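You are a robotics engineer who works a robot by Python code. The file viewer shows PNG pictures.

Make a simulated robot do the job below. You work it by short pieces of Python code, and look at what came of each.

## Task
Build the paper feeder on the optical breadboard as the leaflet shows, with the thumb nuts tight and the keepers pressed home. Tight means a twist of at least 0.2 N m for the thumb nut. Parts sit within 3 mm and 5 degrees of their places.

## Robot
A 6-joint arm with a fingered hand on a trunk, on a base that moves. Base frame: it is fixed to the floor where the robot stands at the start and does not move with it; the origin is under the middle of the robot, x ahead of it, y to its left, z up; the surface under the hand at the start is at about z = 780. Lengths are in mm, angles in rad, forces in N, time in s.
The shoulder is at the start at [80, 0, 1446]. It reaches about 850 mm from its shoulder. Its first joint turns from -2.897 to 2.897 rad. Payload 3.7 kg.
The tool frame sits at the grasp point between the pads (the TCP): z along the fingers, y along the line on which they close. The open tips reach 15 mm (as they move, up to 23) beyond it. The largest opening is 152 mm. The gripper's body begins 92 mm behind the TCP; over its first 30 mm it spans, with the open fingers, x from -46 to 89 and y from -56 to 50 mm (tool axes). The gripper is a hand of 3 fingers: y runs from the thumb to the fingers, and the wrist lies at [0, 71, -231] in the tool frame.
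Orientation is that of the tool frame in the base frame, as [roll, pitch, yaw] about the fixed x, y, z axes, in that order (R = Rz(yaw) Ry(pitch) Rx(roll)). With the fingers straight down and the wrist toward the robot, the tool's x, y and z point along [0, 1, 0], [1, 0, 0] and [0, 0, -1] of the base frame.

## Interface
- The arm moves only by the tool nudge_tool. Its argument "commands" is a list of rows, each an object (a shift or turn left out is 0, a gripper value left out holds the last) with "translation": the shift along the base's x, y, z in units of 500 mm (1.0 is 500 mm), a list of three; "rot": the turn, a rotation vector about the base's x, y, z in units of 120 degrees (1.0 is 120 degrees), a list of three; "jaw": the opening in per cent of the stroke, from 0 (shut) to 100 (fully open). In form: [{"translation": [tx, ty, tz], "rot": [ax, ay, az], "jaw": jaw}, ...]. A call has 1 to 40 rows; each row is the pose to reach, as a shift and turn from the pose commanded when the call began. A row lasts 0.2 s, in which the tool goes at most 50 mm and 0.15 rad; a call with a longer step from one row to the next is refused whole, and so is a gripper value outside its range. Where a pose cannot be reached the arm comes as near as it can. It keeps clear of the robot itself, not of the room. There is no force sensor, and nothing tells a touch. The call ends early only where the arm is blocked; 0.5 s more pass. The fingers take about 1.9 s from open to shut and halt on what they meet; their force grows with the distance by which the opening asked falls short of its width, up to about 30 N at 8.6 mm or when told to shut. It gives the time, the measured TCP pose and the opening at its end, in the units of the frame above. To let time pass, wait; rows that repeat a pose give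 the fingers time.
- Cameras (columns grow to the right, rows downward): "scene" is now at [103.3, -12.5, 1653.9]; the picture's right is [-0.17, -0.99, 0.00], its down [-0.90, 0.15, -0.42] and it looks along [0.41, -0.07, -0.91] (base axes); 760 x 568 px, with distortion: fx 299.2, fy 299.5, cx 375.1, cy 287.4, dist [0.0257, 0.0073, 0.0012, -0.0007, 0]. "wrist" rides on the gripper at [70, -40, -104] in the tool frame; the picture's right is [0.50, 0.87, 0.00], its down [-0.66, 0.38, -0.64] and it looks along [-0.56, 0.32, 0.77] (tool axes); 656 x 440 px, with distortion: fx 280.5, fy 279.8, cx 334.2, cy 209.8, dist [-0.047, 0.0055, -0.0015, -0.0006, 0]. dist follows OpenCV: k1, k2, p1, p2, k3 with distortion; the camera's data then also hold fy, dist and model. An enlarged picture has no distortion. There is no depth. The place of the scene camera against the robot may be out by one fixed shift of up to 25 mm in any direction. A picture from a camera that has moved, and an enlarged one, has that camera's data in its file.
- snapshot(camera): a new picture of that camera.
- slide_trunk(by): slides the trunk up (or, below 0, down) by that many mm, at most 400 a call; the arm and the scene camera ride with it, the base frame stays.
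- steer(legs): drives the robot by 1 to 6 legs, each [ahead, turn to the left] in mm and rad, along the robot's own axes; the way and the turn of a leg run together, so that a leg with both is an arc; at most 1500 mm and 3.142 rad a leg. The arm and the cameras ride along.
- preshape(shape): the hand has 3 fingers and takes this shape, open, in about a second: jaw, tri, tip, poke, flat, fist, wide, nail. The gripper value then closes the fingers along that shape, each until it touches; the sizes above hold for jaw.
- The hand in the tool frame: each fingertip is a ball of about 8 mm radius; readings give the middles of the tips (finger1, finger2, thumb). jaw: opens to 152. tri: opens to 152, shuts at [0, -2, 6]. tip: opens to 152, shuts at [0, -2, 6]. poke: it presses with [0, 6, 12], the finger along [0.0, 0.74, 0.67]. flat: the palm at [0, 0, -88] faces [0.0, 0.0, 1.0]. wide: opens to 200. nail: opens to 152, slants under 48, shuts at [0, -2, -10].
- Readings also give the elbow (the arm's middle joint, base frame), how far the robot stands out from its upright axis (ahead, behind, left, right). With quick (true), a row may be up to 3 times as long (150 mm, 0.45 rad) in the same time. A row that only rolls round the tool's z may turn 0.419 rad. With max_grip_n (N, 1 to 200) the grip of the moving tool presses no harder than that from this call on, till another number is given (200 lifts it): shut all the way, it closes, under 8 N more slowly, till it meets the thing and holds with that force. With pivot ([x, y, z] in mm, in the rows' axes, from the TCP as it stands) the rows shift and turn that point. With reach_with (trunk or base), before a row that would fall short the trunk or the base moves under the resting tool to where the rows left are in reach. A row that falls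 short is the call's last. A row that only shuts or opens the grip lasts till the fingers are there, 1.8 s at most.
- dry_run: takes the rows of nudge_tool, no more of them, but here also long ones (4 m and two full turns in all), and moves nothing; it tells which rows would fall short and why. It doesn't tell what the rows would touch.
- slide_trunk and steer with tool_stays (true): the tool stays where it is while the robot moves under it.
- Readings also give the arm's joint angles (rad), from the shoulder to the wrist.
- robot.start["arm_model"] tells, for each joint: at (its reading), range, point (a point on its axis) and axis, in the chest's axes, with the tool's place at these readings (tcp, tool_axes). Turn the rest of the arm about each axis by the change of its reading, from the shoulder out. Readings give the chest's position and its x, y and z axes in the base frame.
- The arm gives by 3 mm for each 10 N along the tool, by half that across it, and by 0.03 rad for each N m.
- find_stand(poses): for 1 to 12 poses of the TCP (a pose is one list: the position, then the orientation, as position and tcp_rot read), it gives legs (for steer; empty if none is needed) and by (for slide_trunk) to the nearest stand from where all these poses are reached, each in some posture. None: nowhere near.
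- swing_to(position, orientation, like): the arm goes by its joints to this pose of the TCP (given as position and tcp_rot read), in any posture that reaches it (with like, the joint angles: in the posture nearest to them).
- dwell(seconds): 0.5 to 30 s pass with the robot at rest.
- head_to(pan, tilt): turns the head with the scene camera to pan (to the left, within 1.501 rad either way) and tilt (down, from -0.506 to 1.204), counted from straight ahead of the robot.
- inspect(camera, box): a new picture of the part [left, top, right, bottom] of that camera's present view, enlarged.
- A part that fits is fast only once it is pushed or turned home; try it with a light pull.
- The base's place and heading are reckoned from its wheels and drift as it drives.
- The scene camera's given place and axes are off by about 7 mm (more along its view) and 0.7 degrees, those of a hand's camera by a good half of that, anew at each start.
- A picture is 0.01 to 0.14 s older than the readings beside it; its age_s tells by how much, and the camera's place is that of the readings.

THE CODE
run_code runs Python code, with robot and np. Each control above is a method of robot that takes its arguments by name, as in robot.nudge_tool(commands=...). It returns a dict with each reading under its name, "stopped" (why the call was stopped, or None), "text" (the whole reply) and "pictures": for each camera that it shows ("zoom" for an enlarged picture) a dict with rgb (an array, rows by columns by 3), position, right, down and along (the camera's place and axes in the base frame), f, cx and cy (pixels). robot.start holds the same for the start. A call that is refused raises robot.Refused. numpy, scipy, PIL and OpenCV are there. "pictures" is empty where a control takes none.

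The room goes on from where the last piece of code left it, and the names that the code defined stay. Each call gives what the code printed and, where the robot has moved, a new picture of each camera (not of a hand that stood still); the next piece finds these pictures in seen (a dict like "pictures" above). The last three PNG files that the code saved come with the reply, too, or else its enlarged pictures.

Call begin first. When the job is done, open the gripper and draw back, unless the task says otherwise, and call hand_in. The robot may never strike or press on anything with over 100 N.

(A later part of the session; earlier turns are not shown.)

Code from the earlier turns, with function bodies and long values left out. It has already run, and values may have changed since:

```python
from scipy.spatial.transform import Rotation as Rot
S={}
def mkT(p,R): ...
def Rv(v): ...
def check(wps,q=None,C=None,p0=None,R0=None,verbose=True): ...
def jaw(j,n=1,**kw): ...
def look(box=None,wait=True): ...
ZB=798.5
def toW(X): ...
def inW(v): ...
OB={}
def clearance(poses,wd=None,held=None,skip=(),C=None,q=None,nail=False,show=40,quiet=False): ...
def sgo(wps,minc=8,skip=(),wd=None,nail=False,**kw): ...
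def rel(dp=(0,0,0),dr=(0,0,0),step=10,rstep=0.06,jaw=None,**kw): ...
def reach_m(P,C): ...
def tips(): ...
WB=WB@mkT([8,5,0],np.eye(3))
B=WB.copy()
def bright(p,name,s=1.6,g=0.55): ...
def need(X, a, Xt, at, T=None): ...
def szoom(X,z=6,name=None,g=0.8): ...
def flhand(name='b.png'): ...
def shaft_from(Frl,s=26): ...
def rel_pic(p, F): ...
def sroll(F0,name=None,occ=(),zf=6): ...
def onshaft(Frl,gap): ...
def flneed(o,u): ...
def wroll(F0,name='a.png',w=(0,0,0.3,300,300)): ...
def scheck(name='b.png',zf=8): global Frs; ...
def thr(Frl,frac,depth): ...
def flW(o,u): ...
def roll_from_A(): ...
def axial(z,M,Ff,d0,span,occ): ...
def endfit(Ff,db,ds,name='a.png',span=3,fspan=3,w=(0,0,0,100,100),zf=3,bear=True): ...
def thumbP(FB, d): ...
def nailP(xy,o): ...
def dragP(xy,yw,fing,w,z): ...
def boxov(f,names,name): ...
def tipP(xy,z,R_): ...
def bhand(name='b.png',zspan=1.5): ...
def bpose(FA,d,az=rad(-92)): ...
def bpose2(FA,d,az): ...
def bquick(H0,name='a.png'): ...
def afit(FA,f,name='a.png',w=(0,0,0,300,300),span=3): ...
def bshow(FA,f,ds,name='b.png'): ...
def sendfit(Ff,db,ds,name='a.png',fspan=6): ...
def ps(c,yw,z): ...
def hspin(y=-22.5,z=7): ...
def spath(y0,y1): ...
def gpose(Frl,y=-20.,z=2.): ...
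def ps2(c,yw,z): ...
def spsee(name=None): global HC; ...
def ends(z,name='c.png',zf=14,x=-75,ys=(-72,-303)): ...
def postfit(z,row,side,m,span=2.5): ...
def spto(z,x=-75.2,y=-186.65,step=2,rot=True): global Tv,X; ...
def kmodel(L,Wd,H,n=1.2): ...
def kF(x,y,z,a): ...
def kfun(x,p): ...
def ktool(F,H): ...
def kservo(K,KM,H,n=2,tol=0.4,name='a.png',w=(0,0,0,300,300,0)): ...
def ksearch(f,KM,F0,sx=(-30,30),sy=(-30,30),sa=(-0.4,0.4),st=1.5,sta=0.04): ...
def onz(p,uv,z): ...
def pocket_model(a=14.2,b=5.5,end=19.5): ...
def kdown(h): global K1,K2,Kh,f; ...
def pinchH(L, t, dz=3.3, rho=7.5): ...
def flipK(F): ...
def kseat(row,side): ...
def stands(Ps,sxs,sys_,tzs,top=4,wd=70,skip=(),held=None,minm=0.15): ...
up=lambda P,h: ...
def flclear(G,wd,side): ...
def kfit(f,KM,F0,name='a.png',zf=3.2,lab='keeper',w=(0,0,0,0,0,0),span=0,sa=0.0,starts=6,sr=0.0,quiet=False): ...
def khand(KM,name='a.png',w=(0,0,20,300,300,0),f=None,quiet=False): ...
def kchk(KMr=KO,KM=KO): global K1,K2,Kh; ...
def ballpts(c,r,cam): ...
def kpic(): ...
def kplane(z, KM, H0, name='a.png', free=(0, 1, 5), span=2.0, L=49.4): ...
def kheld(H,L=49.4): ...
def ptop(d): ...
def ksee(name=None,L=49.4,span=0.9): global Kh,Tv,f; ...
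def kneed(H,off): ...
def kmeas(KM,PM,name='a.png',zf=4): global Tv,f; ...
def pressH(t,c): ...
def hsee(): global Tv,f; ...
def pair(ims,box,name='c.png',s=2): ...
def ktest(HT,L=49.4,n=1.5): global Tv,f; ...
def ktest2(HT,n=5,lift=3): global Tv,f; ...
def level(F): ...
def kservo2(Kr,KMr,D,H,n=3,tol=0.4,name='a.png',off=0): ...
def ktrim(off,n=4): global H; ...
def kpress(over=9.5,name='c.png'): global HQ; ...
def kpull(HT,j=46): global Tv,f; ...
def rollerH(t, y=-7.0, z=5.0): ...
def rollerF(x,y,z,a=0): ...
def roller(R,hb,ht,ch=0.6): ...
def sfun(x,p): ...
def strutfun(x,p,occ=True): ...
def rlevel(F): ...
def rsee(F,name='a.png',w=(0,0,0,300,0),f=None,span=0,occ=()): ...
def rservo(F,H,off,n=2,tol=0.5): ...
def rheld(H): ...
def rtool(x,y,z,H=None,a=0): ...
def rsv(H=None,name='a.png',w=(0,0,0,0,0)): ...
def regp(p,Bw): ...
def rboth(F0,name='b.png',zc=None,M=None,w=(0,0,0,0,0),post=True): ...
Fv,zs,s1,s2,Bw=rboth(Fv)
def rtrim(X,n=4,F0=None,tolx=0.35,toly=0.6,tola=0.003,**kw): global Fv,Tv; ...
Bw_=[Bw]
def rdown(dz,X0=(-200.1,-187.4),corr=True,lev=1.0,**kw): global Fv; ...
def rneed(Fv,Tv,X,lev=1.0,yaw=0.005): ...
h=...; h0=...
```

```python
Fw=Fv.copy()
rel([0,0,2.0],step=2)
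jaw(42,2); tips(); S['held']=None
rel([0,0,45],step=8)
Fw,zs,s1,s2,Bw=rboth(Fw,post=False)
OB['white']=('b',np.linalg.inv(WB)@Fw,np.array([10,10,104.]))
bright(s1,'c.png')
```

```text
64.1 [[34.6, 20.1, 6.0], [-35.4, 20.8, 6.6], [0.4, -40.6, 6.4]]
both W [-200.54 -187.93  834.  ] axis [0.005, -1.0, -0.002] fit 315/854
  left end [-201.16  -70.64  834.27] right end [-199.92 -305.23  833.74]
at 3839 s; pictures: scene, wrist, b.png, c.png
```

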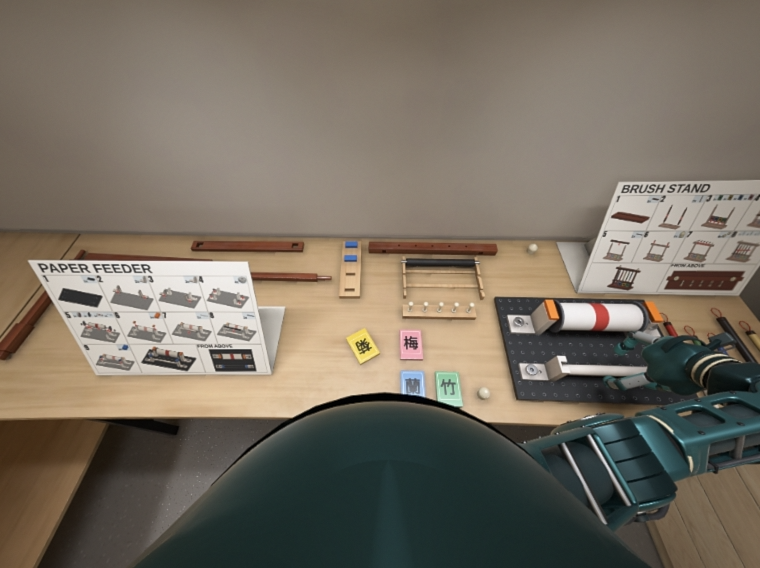

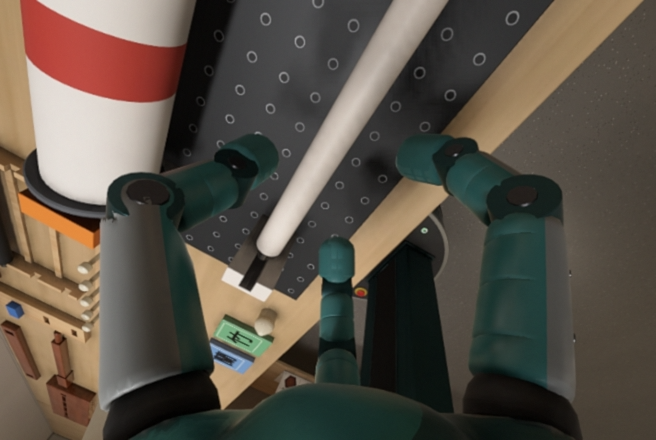

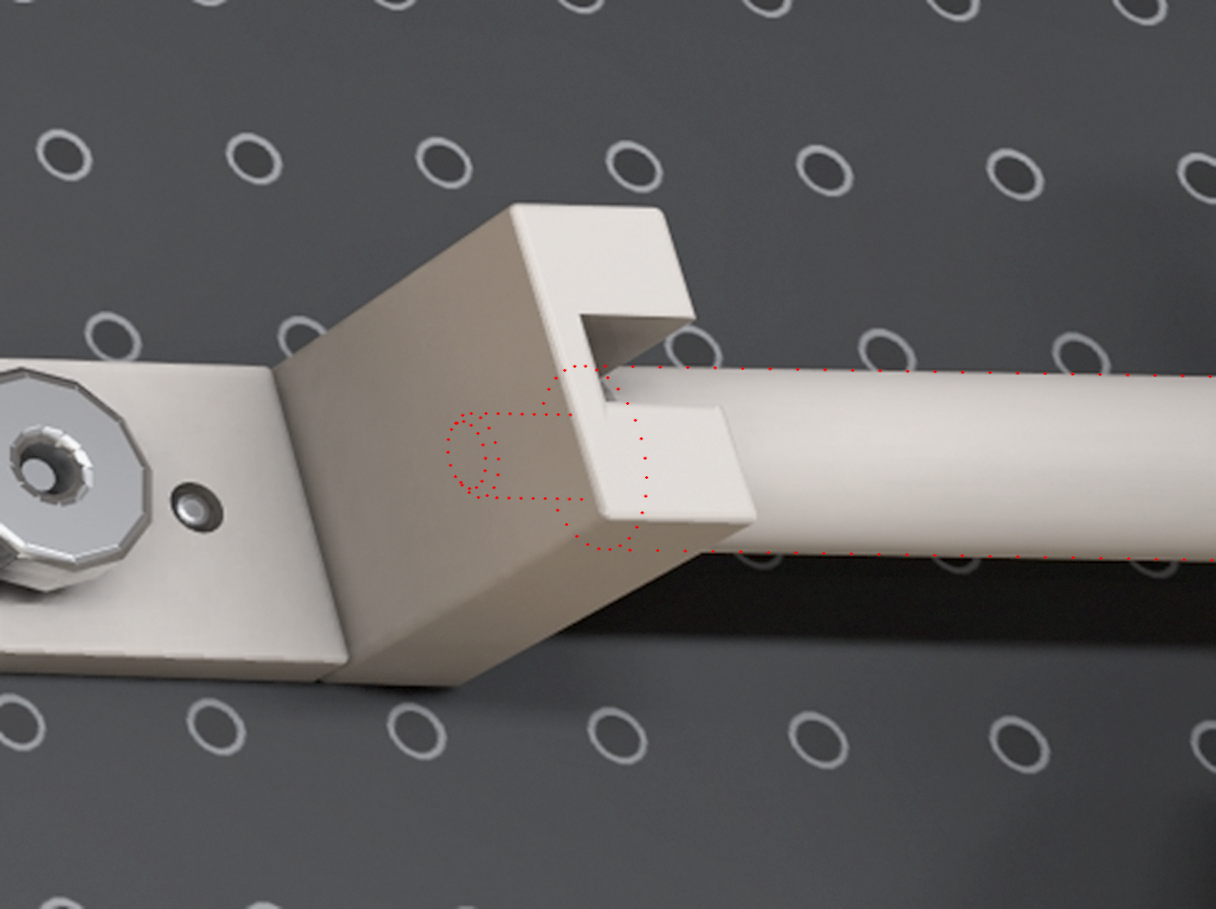

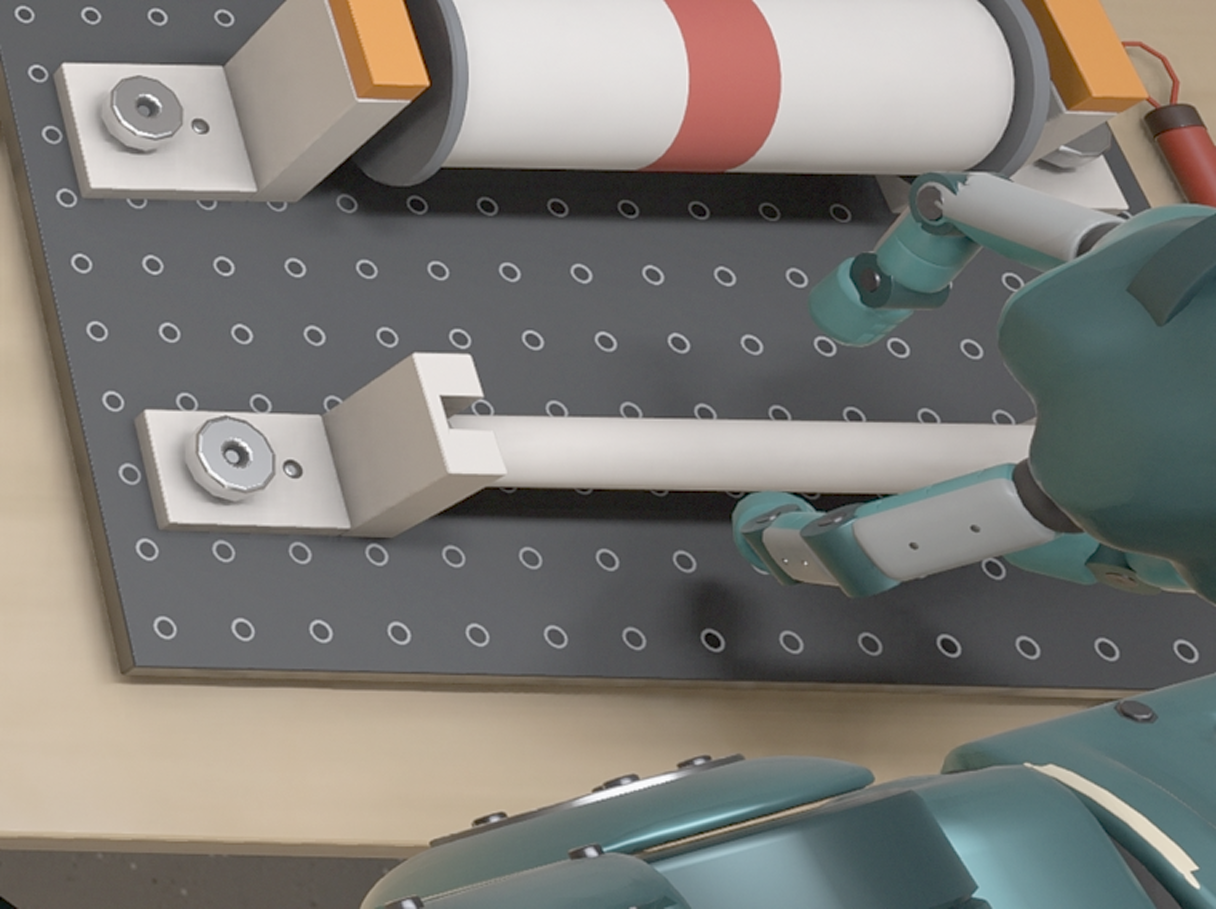

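```python
Fb=rollerF(130,150.5,799.6)
for t in (0.05,0.1,0.15,0.2):
    H=rollerH(t,-12,8.5); P=rtool(130,150.5,799.6,H); P2=rtool(130,150.5,860,H); P3=rtool(-200,-187.5,900,H); P4=rtool(-200,100,905,H)
    print(t,[round(reach_m(p,S['C'])[0],2) for p in (P,P2,P3,P4)]); clearance([P],wd=60,show=20)
print(OB['bar1'])
```

```text
0.05 [np.float64(0.15), np.float64(0.28), np.float64(0.51), np.float64(0.22)]
clear: bar1 3(th0@0), strut1 7(f10@0), black 8(th0@0), table 11(f10@0)
0.1 [np.float64(0.29), np.float64(0.29), np.float64(0.51), np.float64(0.23)]
clear: bar1 4(th0@0), strut1 5(f10@0), black 8(th0@0), table 9(f10@0)
0.15 [np.float64(0.39), np.float64(0.31), np.float64(0.52), np.float64(0.2)]
clear: strut1 4(f10@0), bar1 5(th0@0), table 7(f10@0), black 7(th0@0)
0.2 [np.float64(0.46), np.float64(0.33), np.float64(0.53), np.float64(0.18)]
clear: strut1 2(f10@0), table 6(f10@0), bar1 7(th0@0), black 7(th0@0)
('b', array([[  1. ,   0. ,   0. , 194. ],
       [  0. ,   1. ,   0. , 165. ],
       [  0. ,   0. ,   1. , 794.5],
       [  0. ,   0. ,   0. ,   1. ]]), array([ 22. , 210. ,  17.5]))
at 3839 s; pictures: none, as the robot has not moved
```

```python
HW=rollerH(0.15,-12,8.5)
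wps=[rtool(-200,-187.5,915,HW),rtool(-190,90,915,HW),rtool(60,150,900,HW),rtool(130,150.5,848,HW)]
check(wps)
sgo(wps,jaw=38,wd=64)
Fb,f=rsee(Fb,w=(0,0,0,300,0),span=6); tips()
```

```text
wp [ 372. -596.  922.] q [ 1.32  0.82  0.98  0.81 -1.52  1.92] marg 0.48 elbow [ 223. -327. 1113.] wrist [ 268. -586. 1139.]
wp [ 410. -321.  922.] q [ 1.01  0.11  2.22  0.69 -1.73  2.48] marg 0.27 elbow [ 209. -120.  984.] wrist [ 306. -311. 1139.]
wp [ 665. -287.  907.] q [ 0.44  0.5   1.54  0.32 -1.25  2.75] marg 0.25 elbow [ 345. -153. 1037.] wrist [ 561. -277. 1124.]
wp [ 735. -294.  855.] q [ 0.38  0.69  0.99  0.35 -0.89  2.68] marg 0.26 elbow [ 395. -166. 1079.] wrist [ 631. -283. 1072.]
margin 0.25 jump 0.12
clear: black 34(f20@45), SL 36(f10@12), bar1 37(th0@45)
roller W [128.78 150.83 797.69] axis [0.002, -1.0, -0.016] fit 313/597
58.3 [[32.6, 17.6, 6.5], [-32.3, 18.1, 5.7], [0.3, -37.0, 6.8]]
at 3844 s; pictures: scene, wrist, a.png
```

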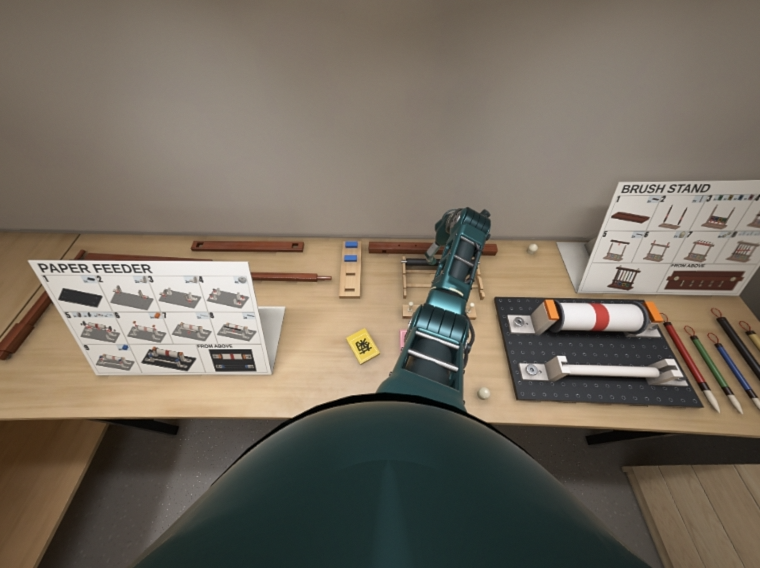

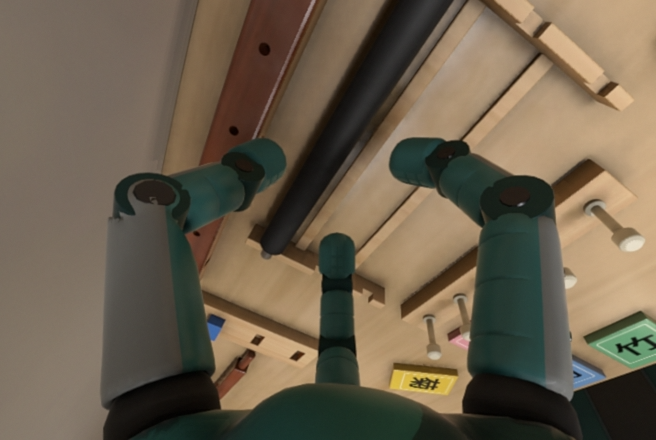

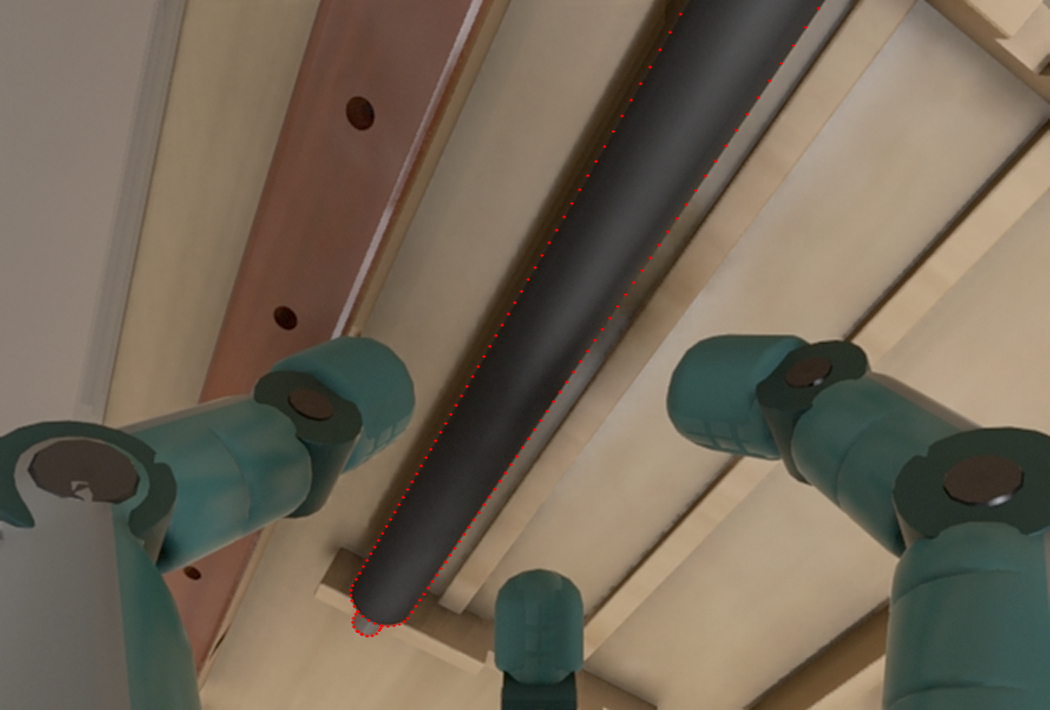

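```python
Fb=rlevel(Fb); Fb[2,3]=inW([0,0,799.3])[2]
T=Fb@np.linalg.inv(HW); d=T[:3,3]+[0,0,22]-f['Tt'][:3,3]; print(d)
rel(d,Rot.from_matrix(T[:3,:3]@f['Tt'][:3,:3].T).as_rotvec(),step=8)
Fb,f=rservo(Fb,HW,22,n=2)
z=szoom(inW([-200,-290,ZB+50]),10,'c.png')
```

```text
[ -2.74   1.95 -24.99]
roller W [129.17 151.47 798.14] axis [0.002, -1.0, -0.01] fit 281/576
   err [ 0.12 -1.31 -1.07] [-0.  1.  1.]
roller W [129.21 150.67 798.81] axis [0.002, -1.0, -0.008] fit 294/582
   err [0.08 0.52 0.11] [ 1.  0. -8.]
roller W [129.34 151.71 798.44] axis [0.003, -1.0, -0.007] fit 295/585
   err [-0.01  0.88  0.18] [1. 1. 1.]
at 3848 s; pictures: scene, wrist, a.png, c.png
```

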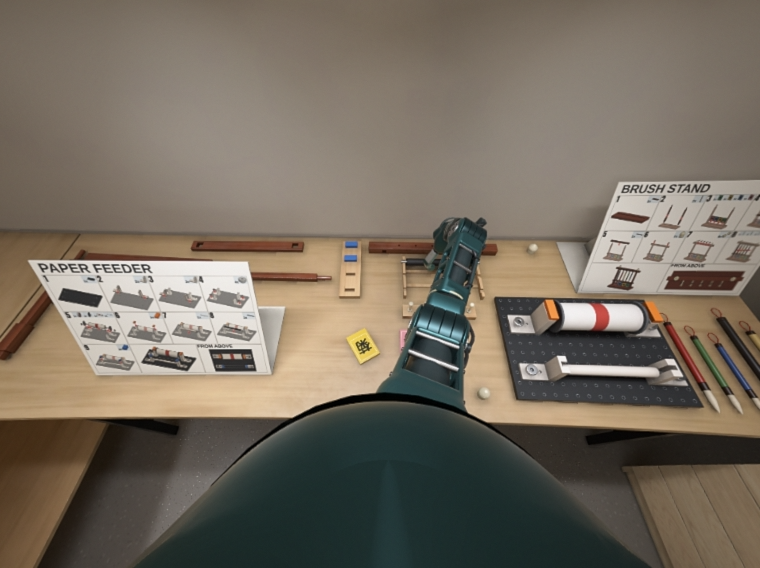

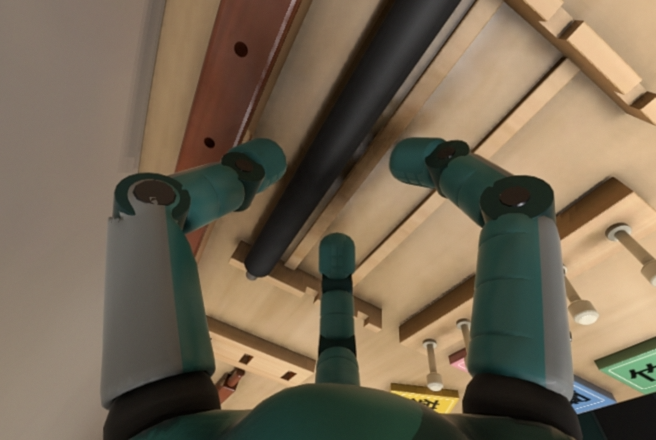

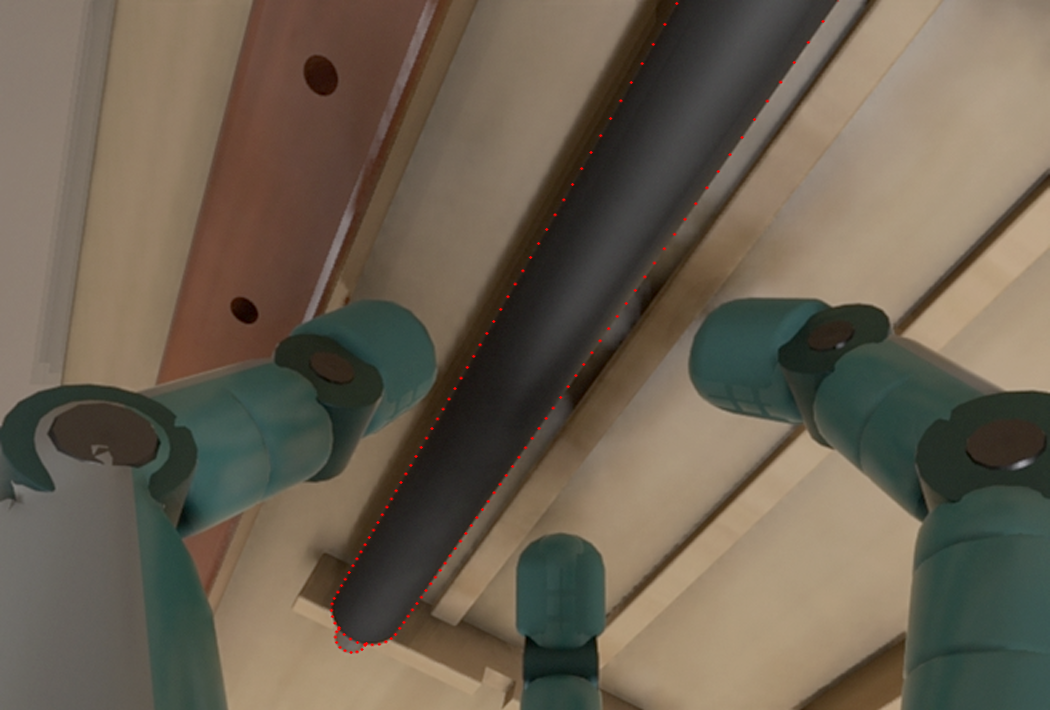

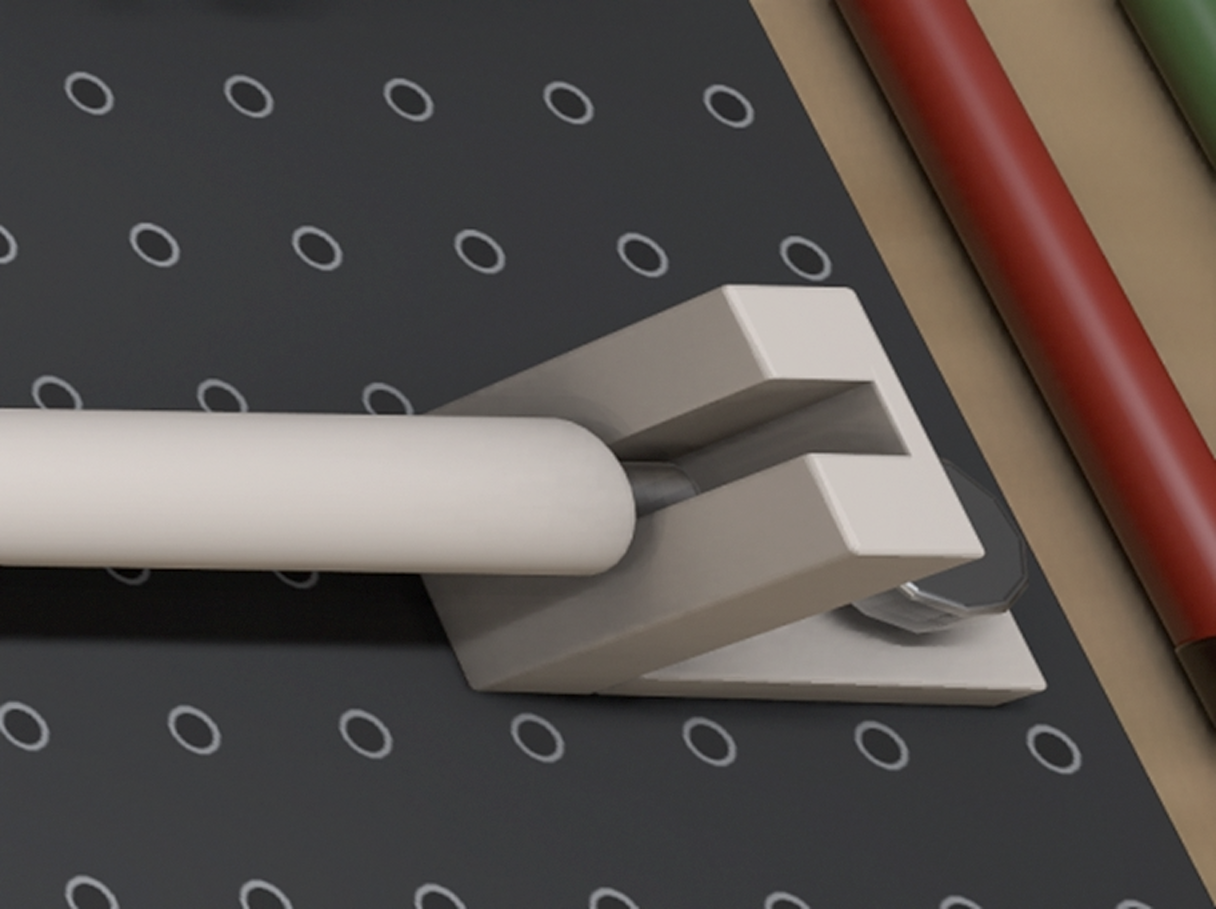

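```python
rel([0,0,-12],step=4)
Fb,f=rsee(Fb,w=(0,0,0,300,0)); Fb=rlevel(Fb)
T=Fb@np.linalg.inv(HW); d=T[:3,3]-f['Tt'][:3,3]; print(d)
rel(d+[0,0,0.3],step=3)
Fb,f=rsee(Fb,w=(0,0,0,300,0)); print(np.linalg.inv(f['Tt'])@Fb); tips()
```

```text
roller W [128.69 151.24 798.31] axis [0.003, -1.0, -0.008] fit 287/567
[ 0.2  -0.03 -9.34]
roller W [129.13 150.73 798.61] axis [0.002, -1.0, -0.01] fit 286/567
[[ -0.     0.01   1.     1.34]
 [ -0.99  -0.15   0.   -11.82]
 [  0.15  -0.99   0.01   9.36]
 [  0.     0.     0.     1.  ]]
58.3 [[32.6, 17.6, 6.5], [-32.3, 18.1, 5.7], [0.3, -37.0, 6.8]]
at 3851 s; pictures: scene, wrist, a.png
```

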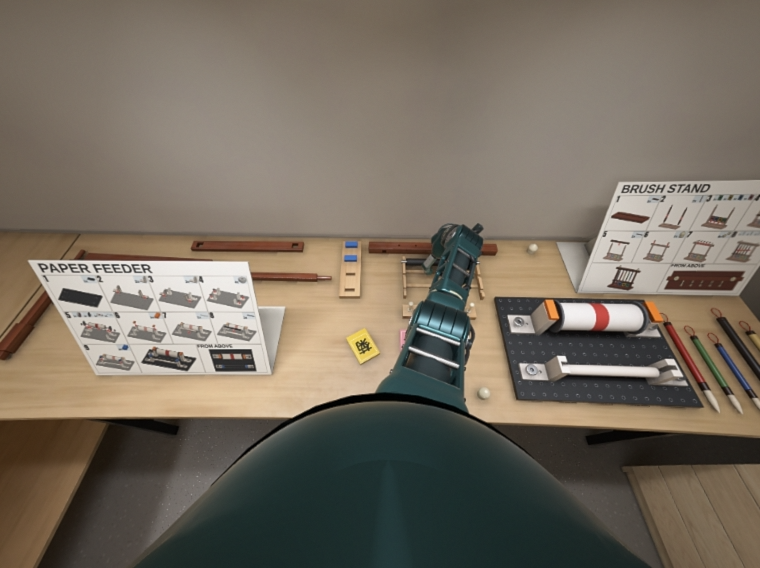

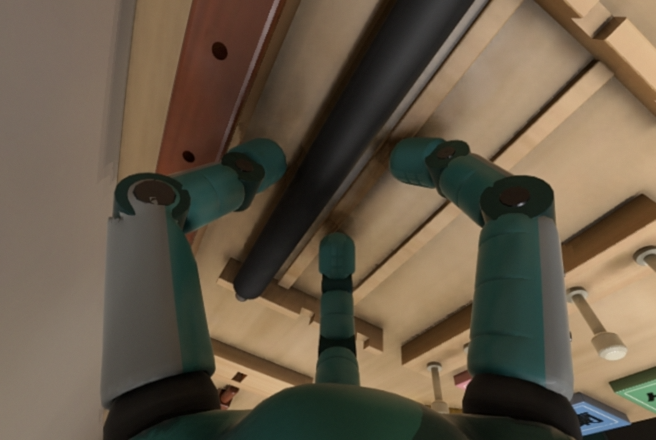

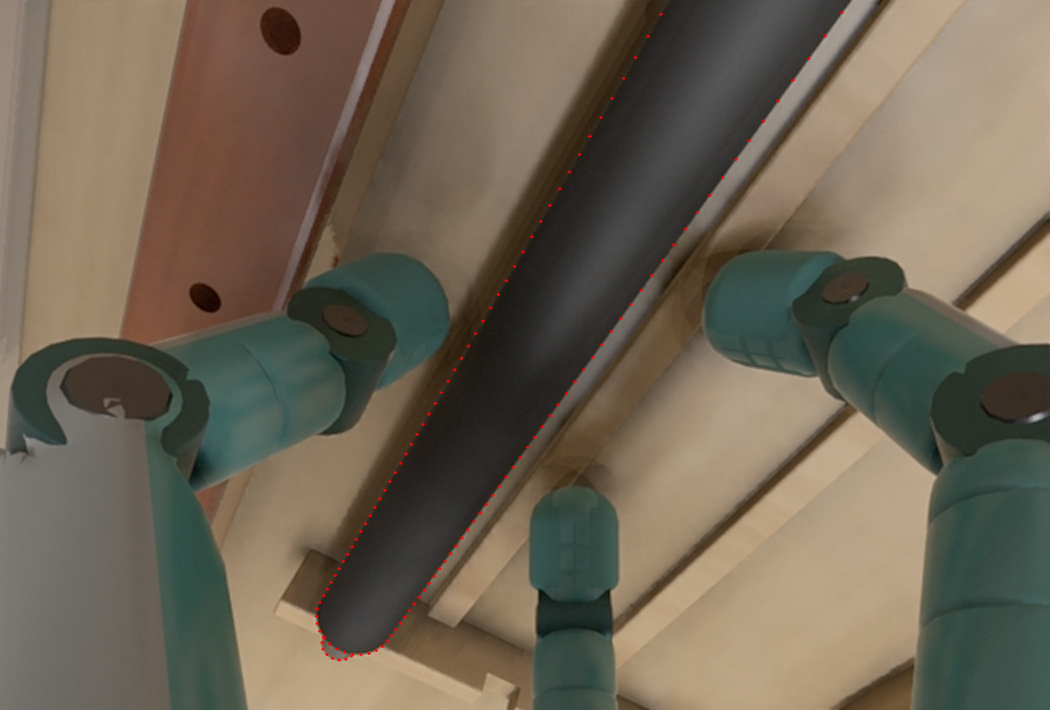

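```python
jaw(0,2,max_grip_n=7); tips(); jaw(0,3); tips()
Fb,f=rsee(Fb,w=(0,0,0,100,0),span=4); HC=np.linalg.inv(f['Tt'])@Fb; print(HC)
jaw(0,2,max_grip_n=11); tips()
```

```text
21.0 [[5.5, 3.3, 5.7], [-6.8, 4.6, 5.6], [-0.7, -30.3, 5.6]]
21.0 [[5.5, 3.3, 5.7], [-6.8, 4.6, 5.6], [-0.7, -30.3, 5.6]]
roller W [129.6  152.34 797.83] axis [0.001, -1.0, -0.01] fit 248/567
[[  0.     0.01   1.    -0.06]
 [ -0.99  -0.15   0.   -12.81]
 [  0.15  -0.99   0.01   9.6 ]
 [  0.     0.     0.     1.  ]]
19.7 [[5.5, 3.3, 5.7], [-6.1, 2.7, 5.6], [0.6, -29.1, 5.2]]
at 3857 s; pictures: scene, wrist, a.png
```

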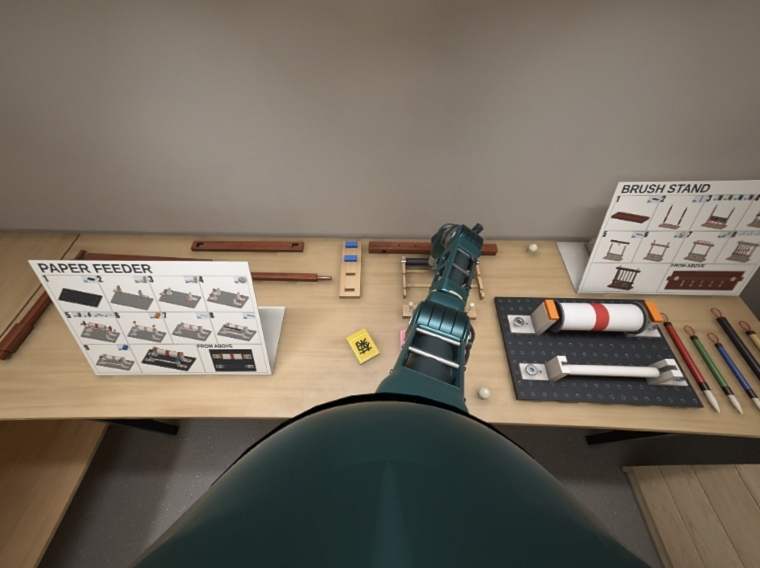

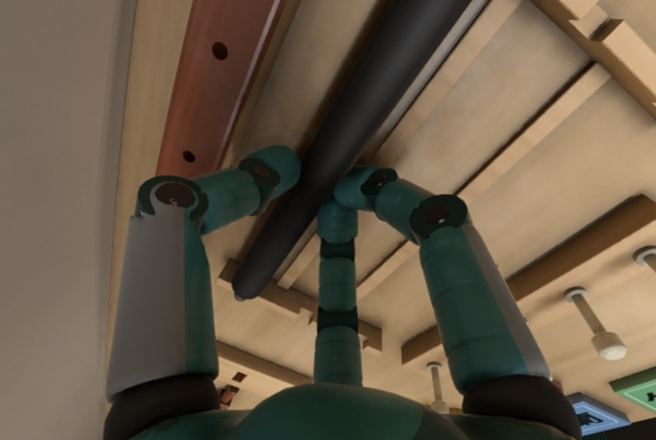

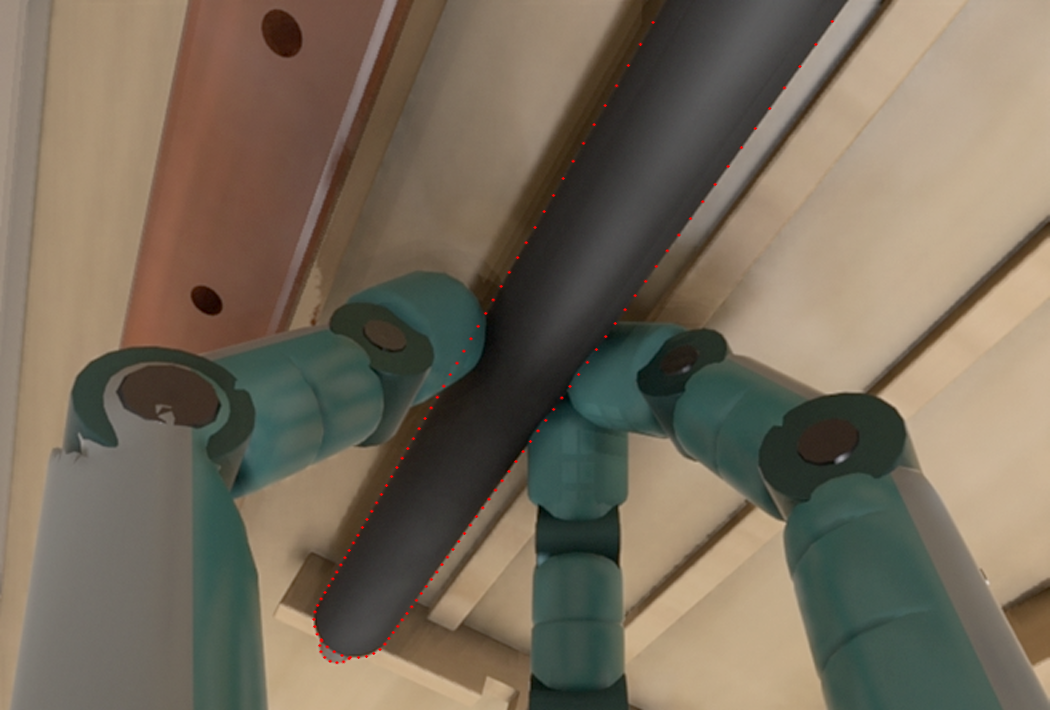

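```python
rel([0,0,12],step=3)
robot.dwell(seconds=1.5)
f=look(); F,f=rsee(f['Tt']@HC,f=f,w=(0,0,0,0,0)); H2=np.linalg.inv(f['Tt'])@F; print(H2); tips()
robot.dwell(seconds=2)
f=look(); F,f=rsee(f['Tt']@HC,f=f,w=(0,0,0,0,0)); H2=np.linalg.inv(f['Tt'])@F; print(H2); tips()
```

```text
roller W [130.05 152.24 809.09] axis [0.003, -1.0, 0.002] fit 245/564
[[ -0.    -0.     1.    -0.13]
 [ -0.99  -0.15  -0.   -12.76]
 [  0.15  -0.99  -0.     9.72]
 [  0.     0.     0.     1.  ]]
19.3 [[5.5, 3.3, 5.7], [-6.1, 2.7, 5.6], [0.6, -29.1, 5.2]]
roller W [130.06 152.33 809.14] axis [0.003, -1.0, 0.003] fit 245/564
[[ -0.    -0.     1.    -0.22]
 [ -0.99  -0.15  -0.   -12.78]
 [  0.15  -0.99  -0.     9.67]
 [  0.     0.     0.     1.  ]]
19.3 [[5.5, 3.3, 5.7], [-6.1, 2.7, 5.6], [0.6, -29.1, 5.2]]
at 3864 s; pictures: scene, wrist, a.png
```

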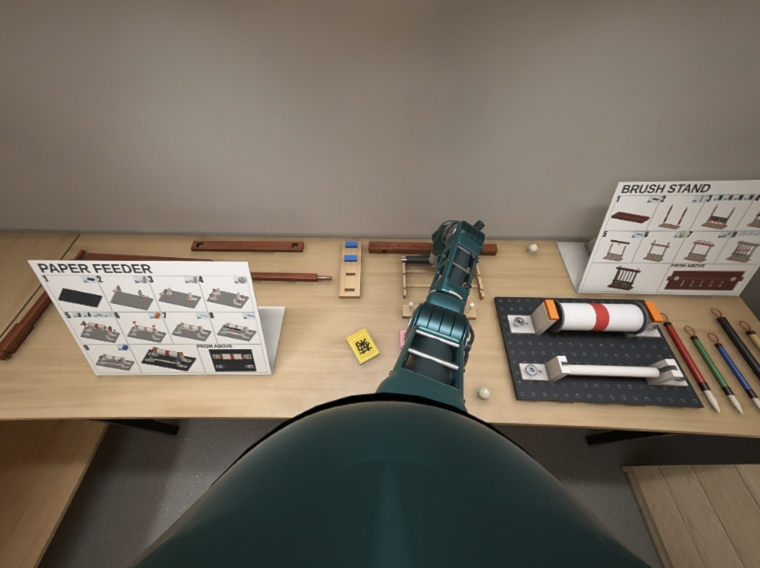

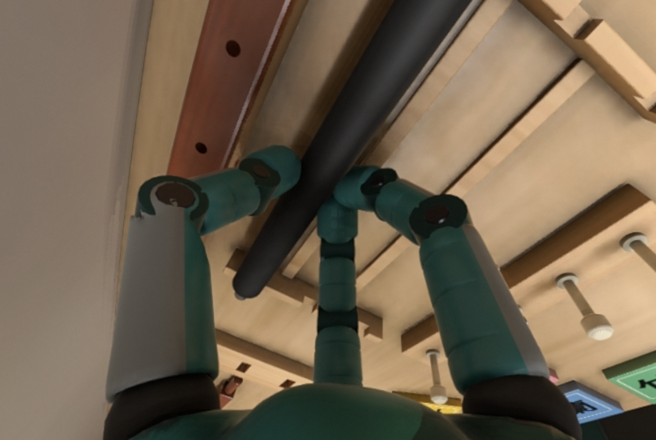

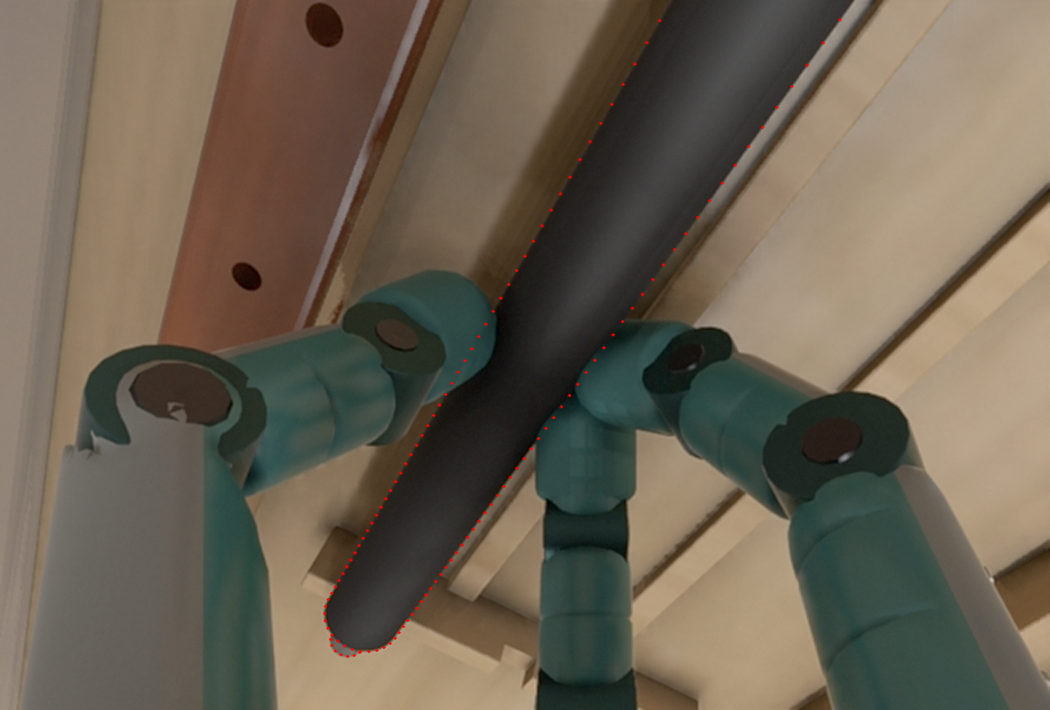

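```python
HC=H2.copy(); S['held']=rheld(HC); OB.pop('black',None)
wps=[rtool(130,152,850),rtool(60,150,900),rtool(-195,90,905),rtool(-200,-189,905)]
check(wps)
sgo(wps[:2],step=12,rstep=0.04)
sgo(wps[2:],step=20,rstep=0.05)
Fv,Tv,H2,f=rsv(); tips()
dp,dr=rneed(Fv,Tv,[-200,-188.5,ZB+82]); print(dp,dr)
assert np.abs(H2[:3,3]-HC[:3,3]).max()<2.5 and np.abs(dr).max()<0.05
rel(dp,dr,step=6)
Fv,Tv,H2,f=rsv()
Fv,zs,s1,s2,Bw_[0]=rboth(Fv)
```

```text
wp [ 734. -293.  858.] q [ 0.38  0.68  1.01  0.34 -0.91  2.69] marg 0.32 elbow [ 394. -165. 1078.] wrist [ 630. -283. 1075.]
wp [ 664. -288.  908.] q [ 0.44  0.5   1.55  0.33 -1.26  2.75] marg 0.25 elbow [ 344. -153. 1037.] wrist [ 560. -277. 1125.]
wp [ 404. -321.  913.] q [ 1.03  0.08  2.21  0.7  -1.71  2.45] marg 0.26 elbow [ 204. -114.  983.] wrist [ 300. -311. 1130.]
wp [ 370. -598.  913.] q [ 1.32  0.83  0.93  0.81 -1.5   1.9 ] marg 0.28 elbow [ 222. -328. 1115.] wrist [ 267. -588. 1130.]
margin 0.25 jump 0.12
clear: rail0 13(held@0), rail1 13(held@0), strut1 30(f10@0), table 30(held@0), bar1 32(th0@0)
clear: SL 25(held@21), SR 26(held@36)
roller W [-198.99 -186.98  902.07] axis [-0.003, -1.0, 0.006] fit 242/564
 by board [-199.16 -183.5   903.21] axis [-2.0, -1000.0, 5.0] inhand [-0.23, -12.69, 10.52] [1000.0, -5.0, -9.0]
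19.2 [[5.5, 3.3, 5.7], [-6.1, 2.7, 5.6], [0.6, -29.1, 5.2]]
[ -1.37  -5.03 -22.71] [ 0.01 -0.    0.01]
roller W [-199.96 -193.42  878.16] axis [0.005, -1.0, -0.014] fit 237/567
 by board [-199.93 -189.92  878.99] axis [6.0, -1000.0, -13.0] inhand [0.11, -12.53, 11.05] [1000.0, -3.0, -2.0]
both W [-199.87 -189.74  880.13] axis [0.006, -1.0, -0.003] fit 329/828
  left end [-200.62  -72.44  880.48] right end [-199.12 -307.04  879.79]
post L [-0.25  0.  ]
at 3876 s; pictures: scene, wrist, a.png, b.png
```

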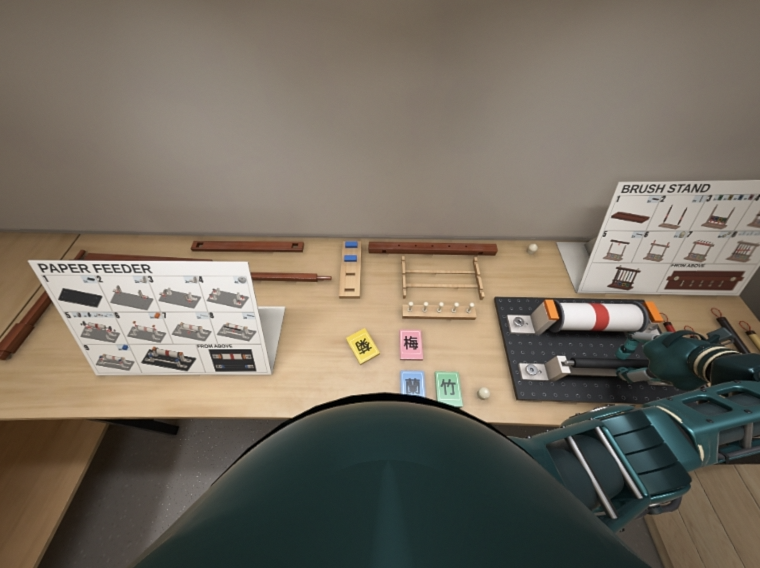

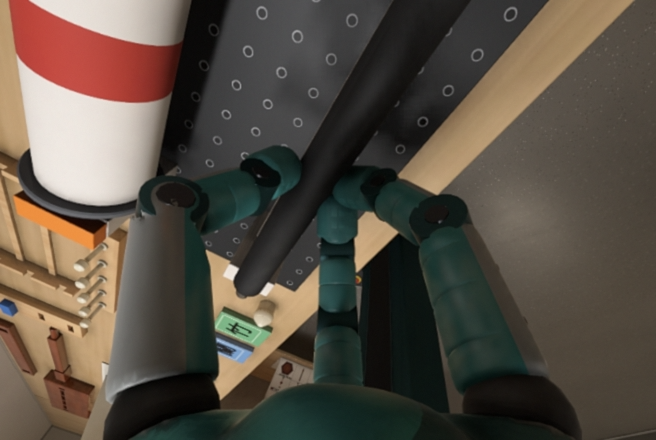

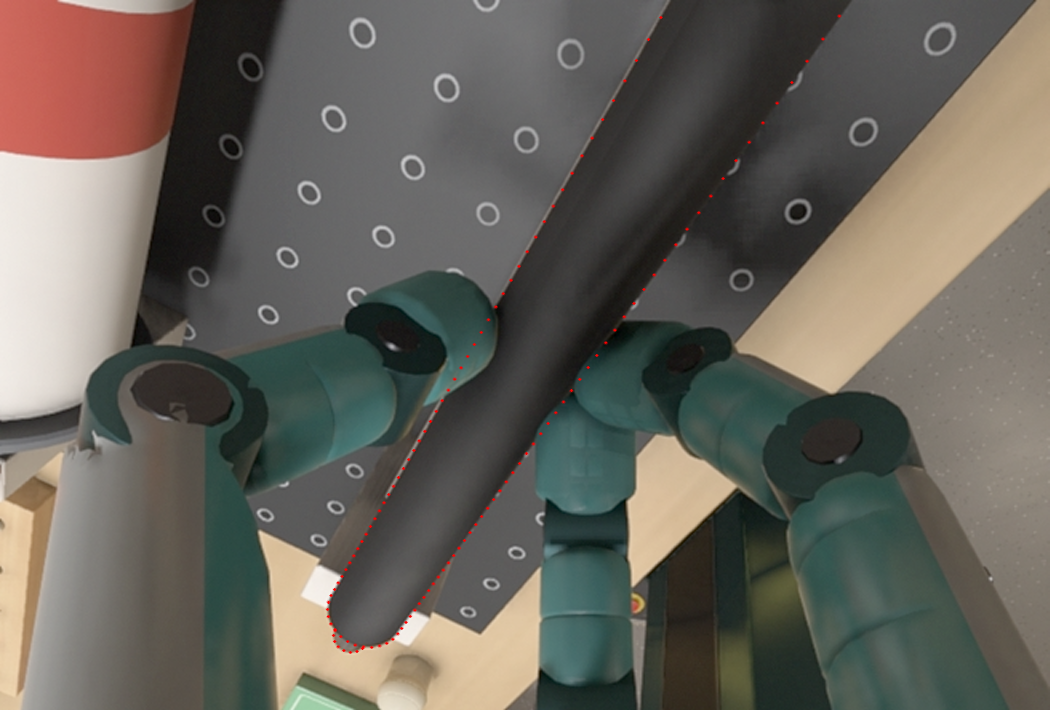

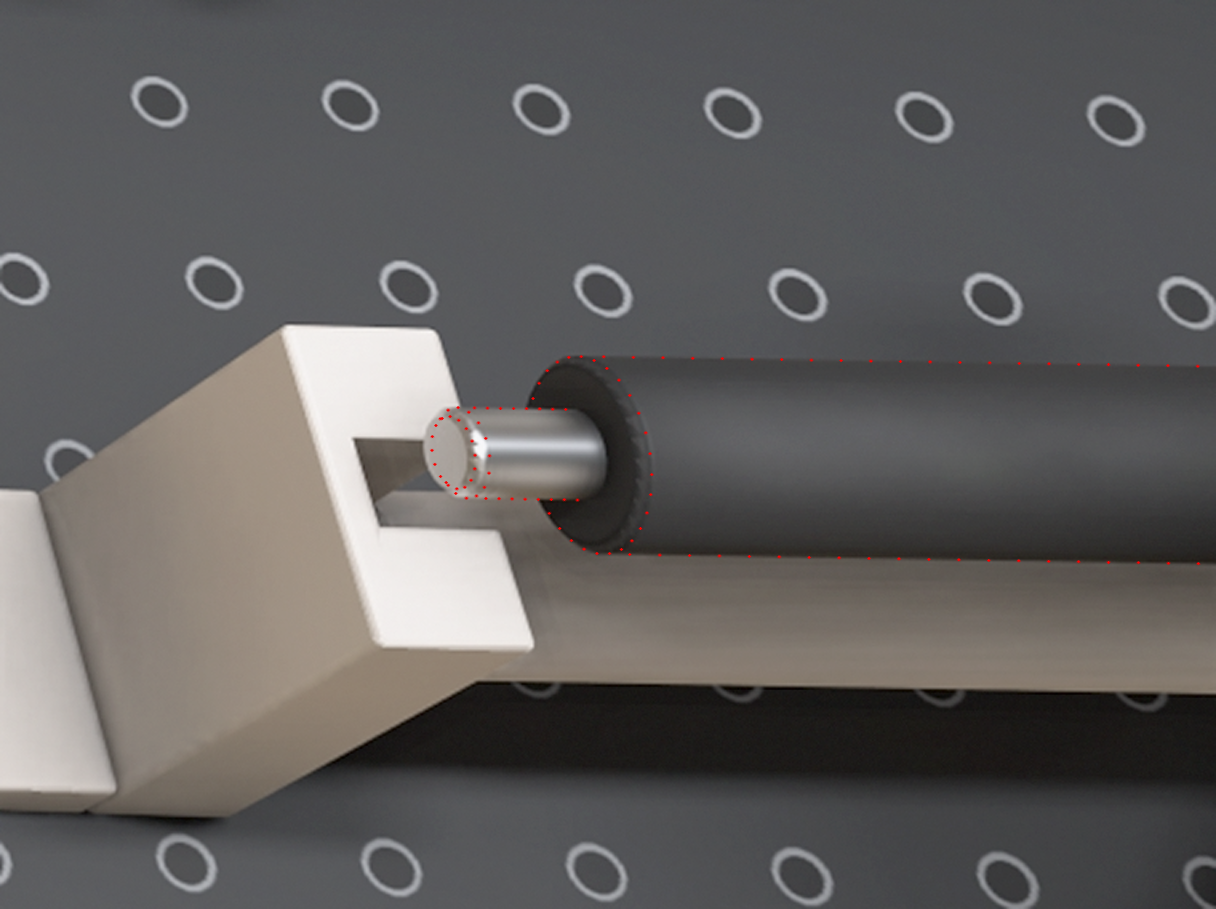

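```python
rtrim([-200.1,-187.6,ZB+80],n=3,tolx=0.5,toly=0.6,tola=0.005)
```

```text
err [-0.23  2.14 -1.63] [-3. -0. -1.]
both W [-199.7  -188.07  878.05] axis [0.007, -1.0, -0.003] fit 330/828
  left end [-200.5   -70.77  878.35] right end [-198.9  -305.37  877.74]
   err [-0.4   0.47  0.45] [-3. -0. -2.]
at 3877 s; pictures: scene, wrist, b.png
```

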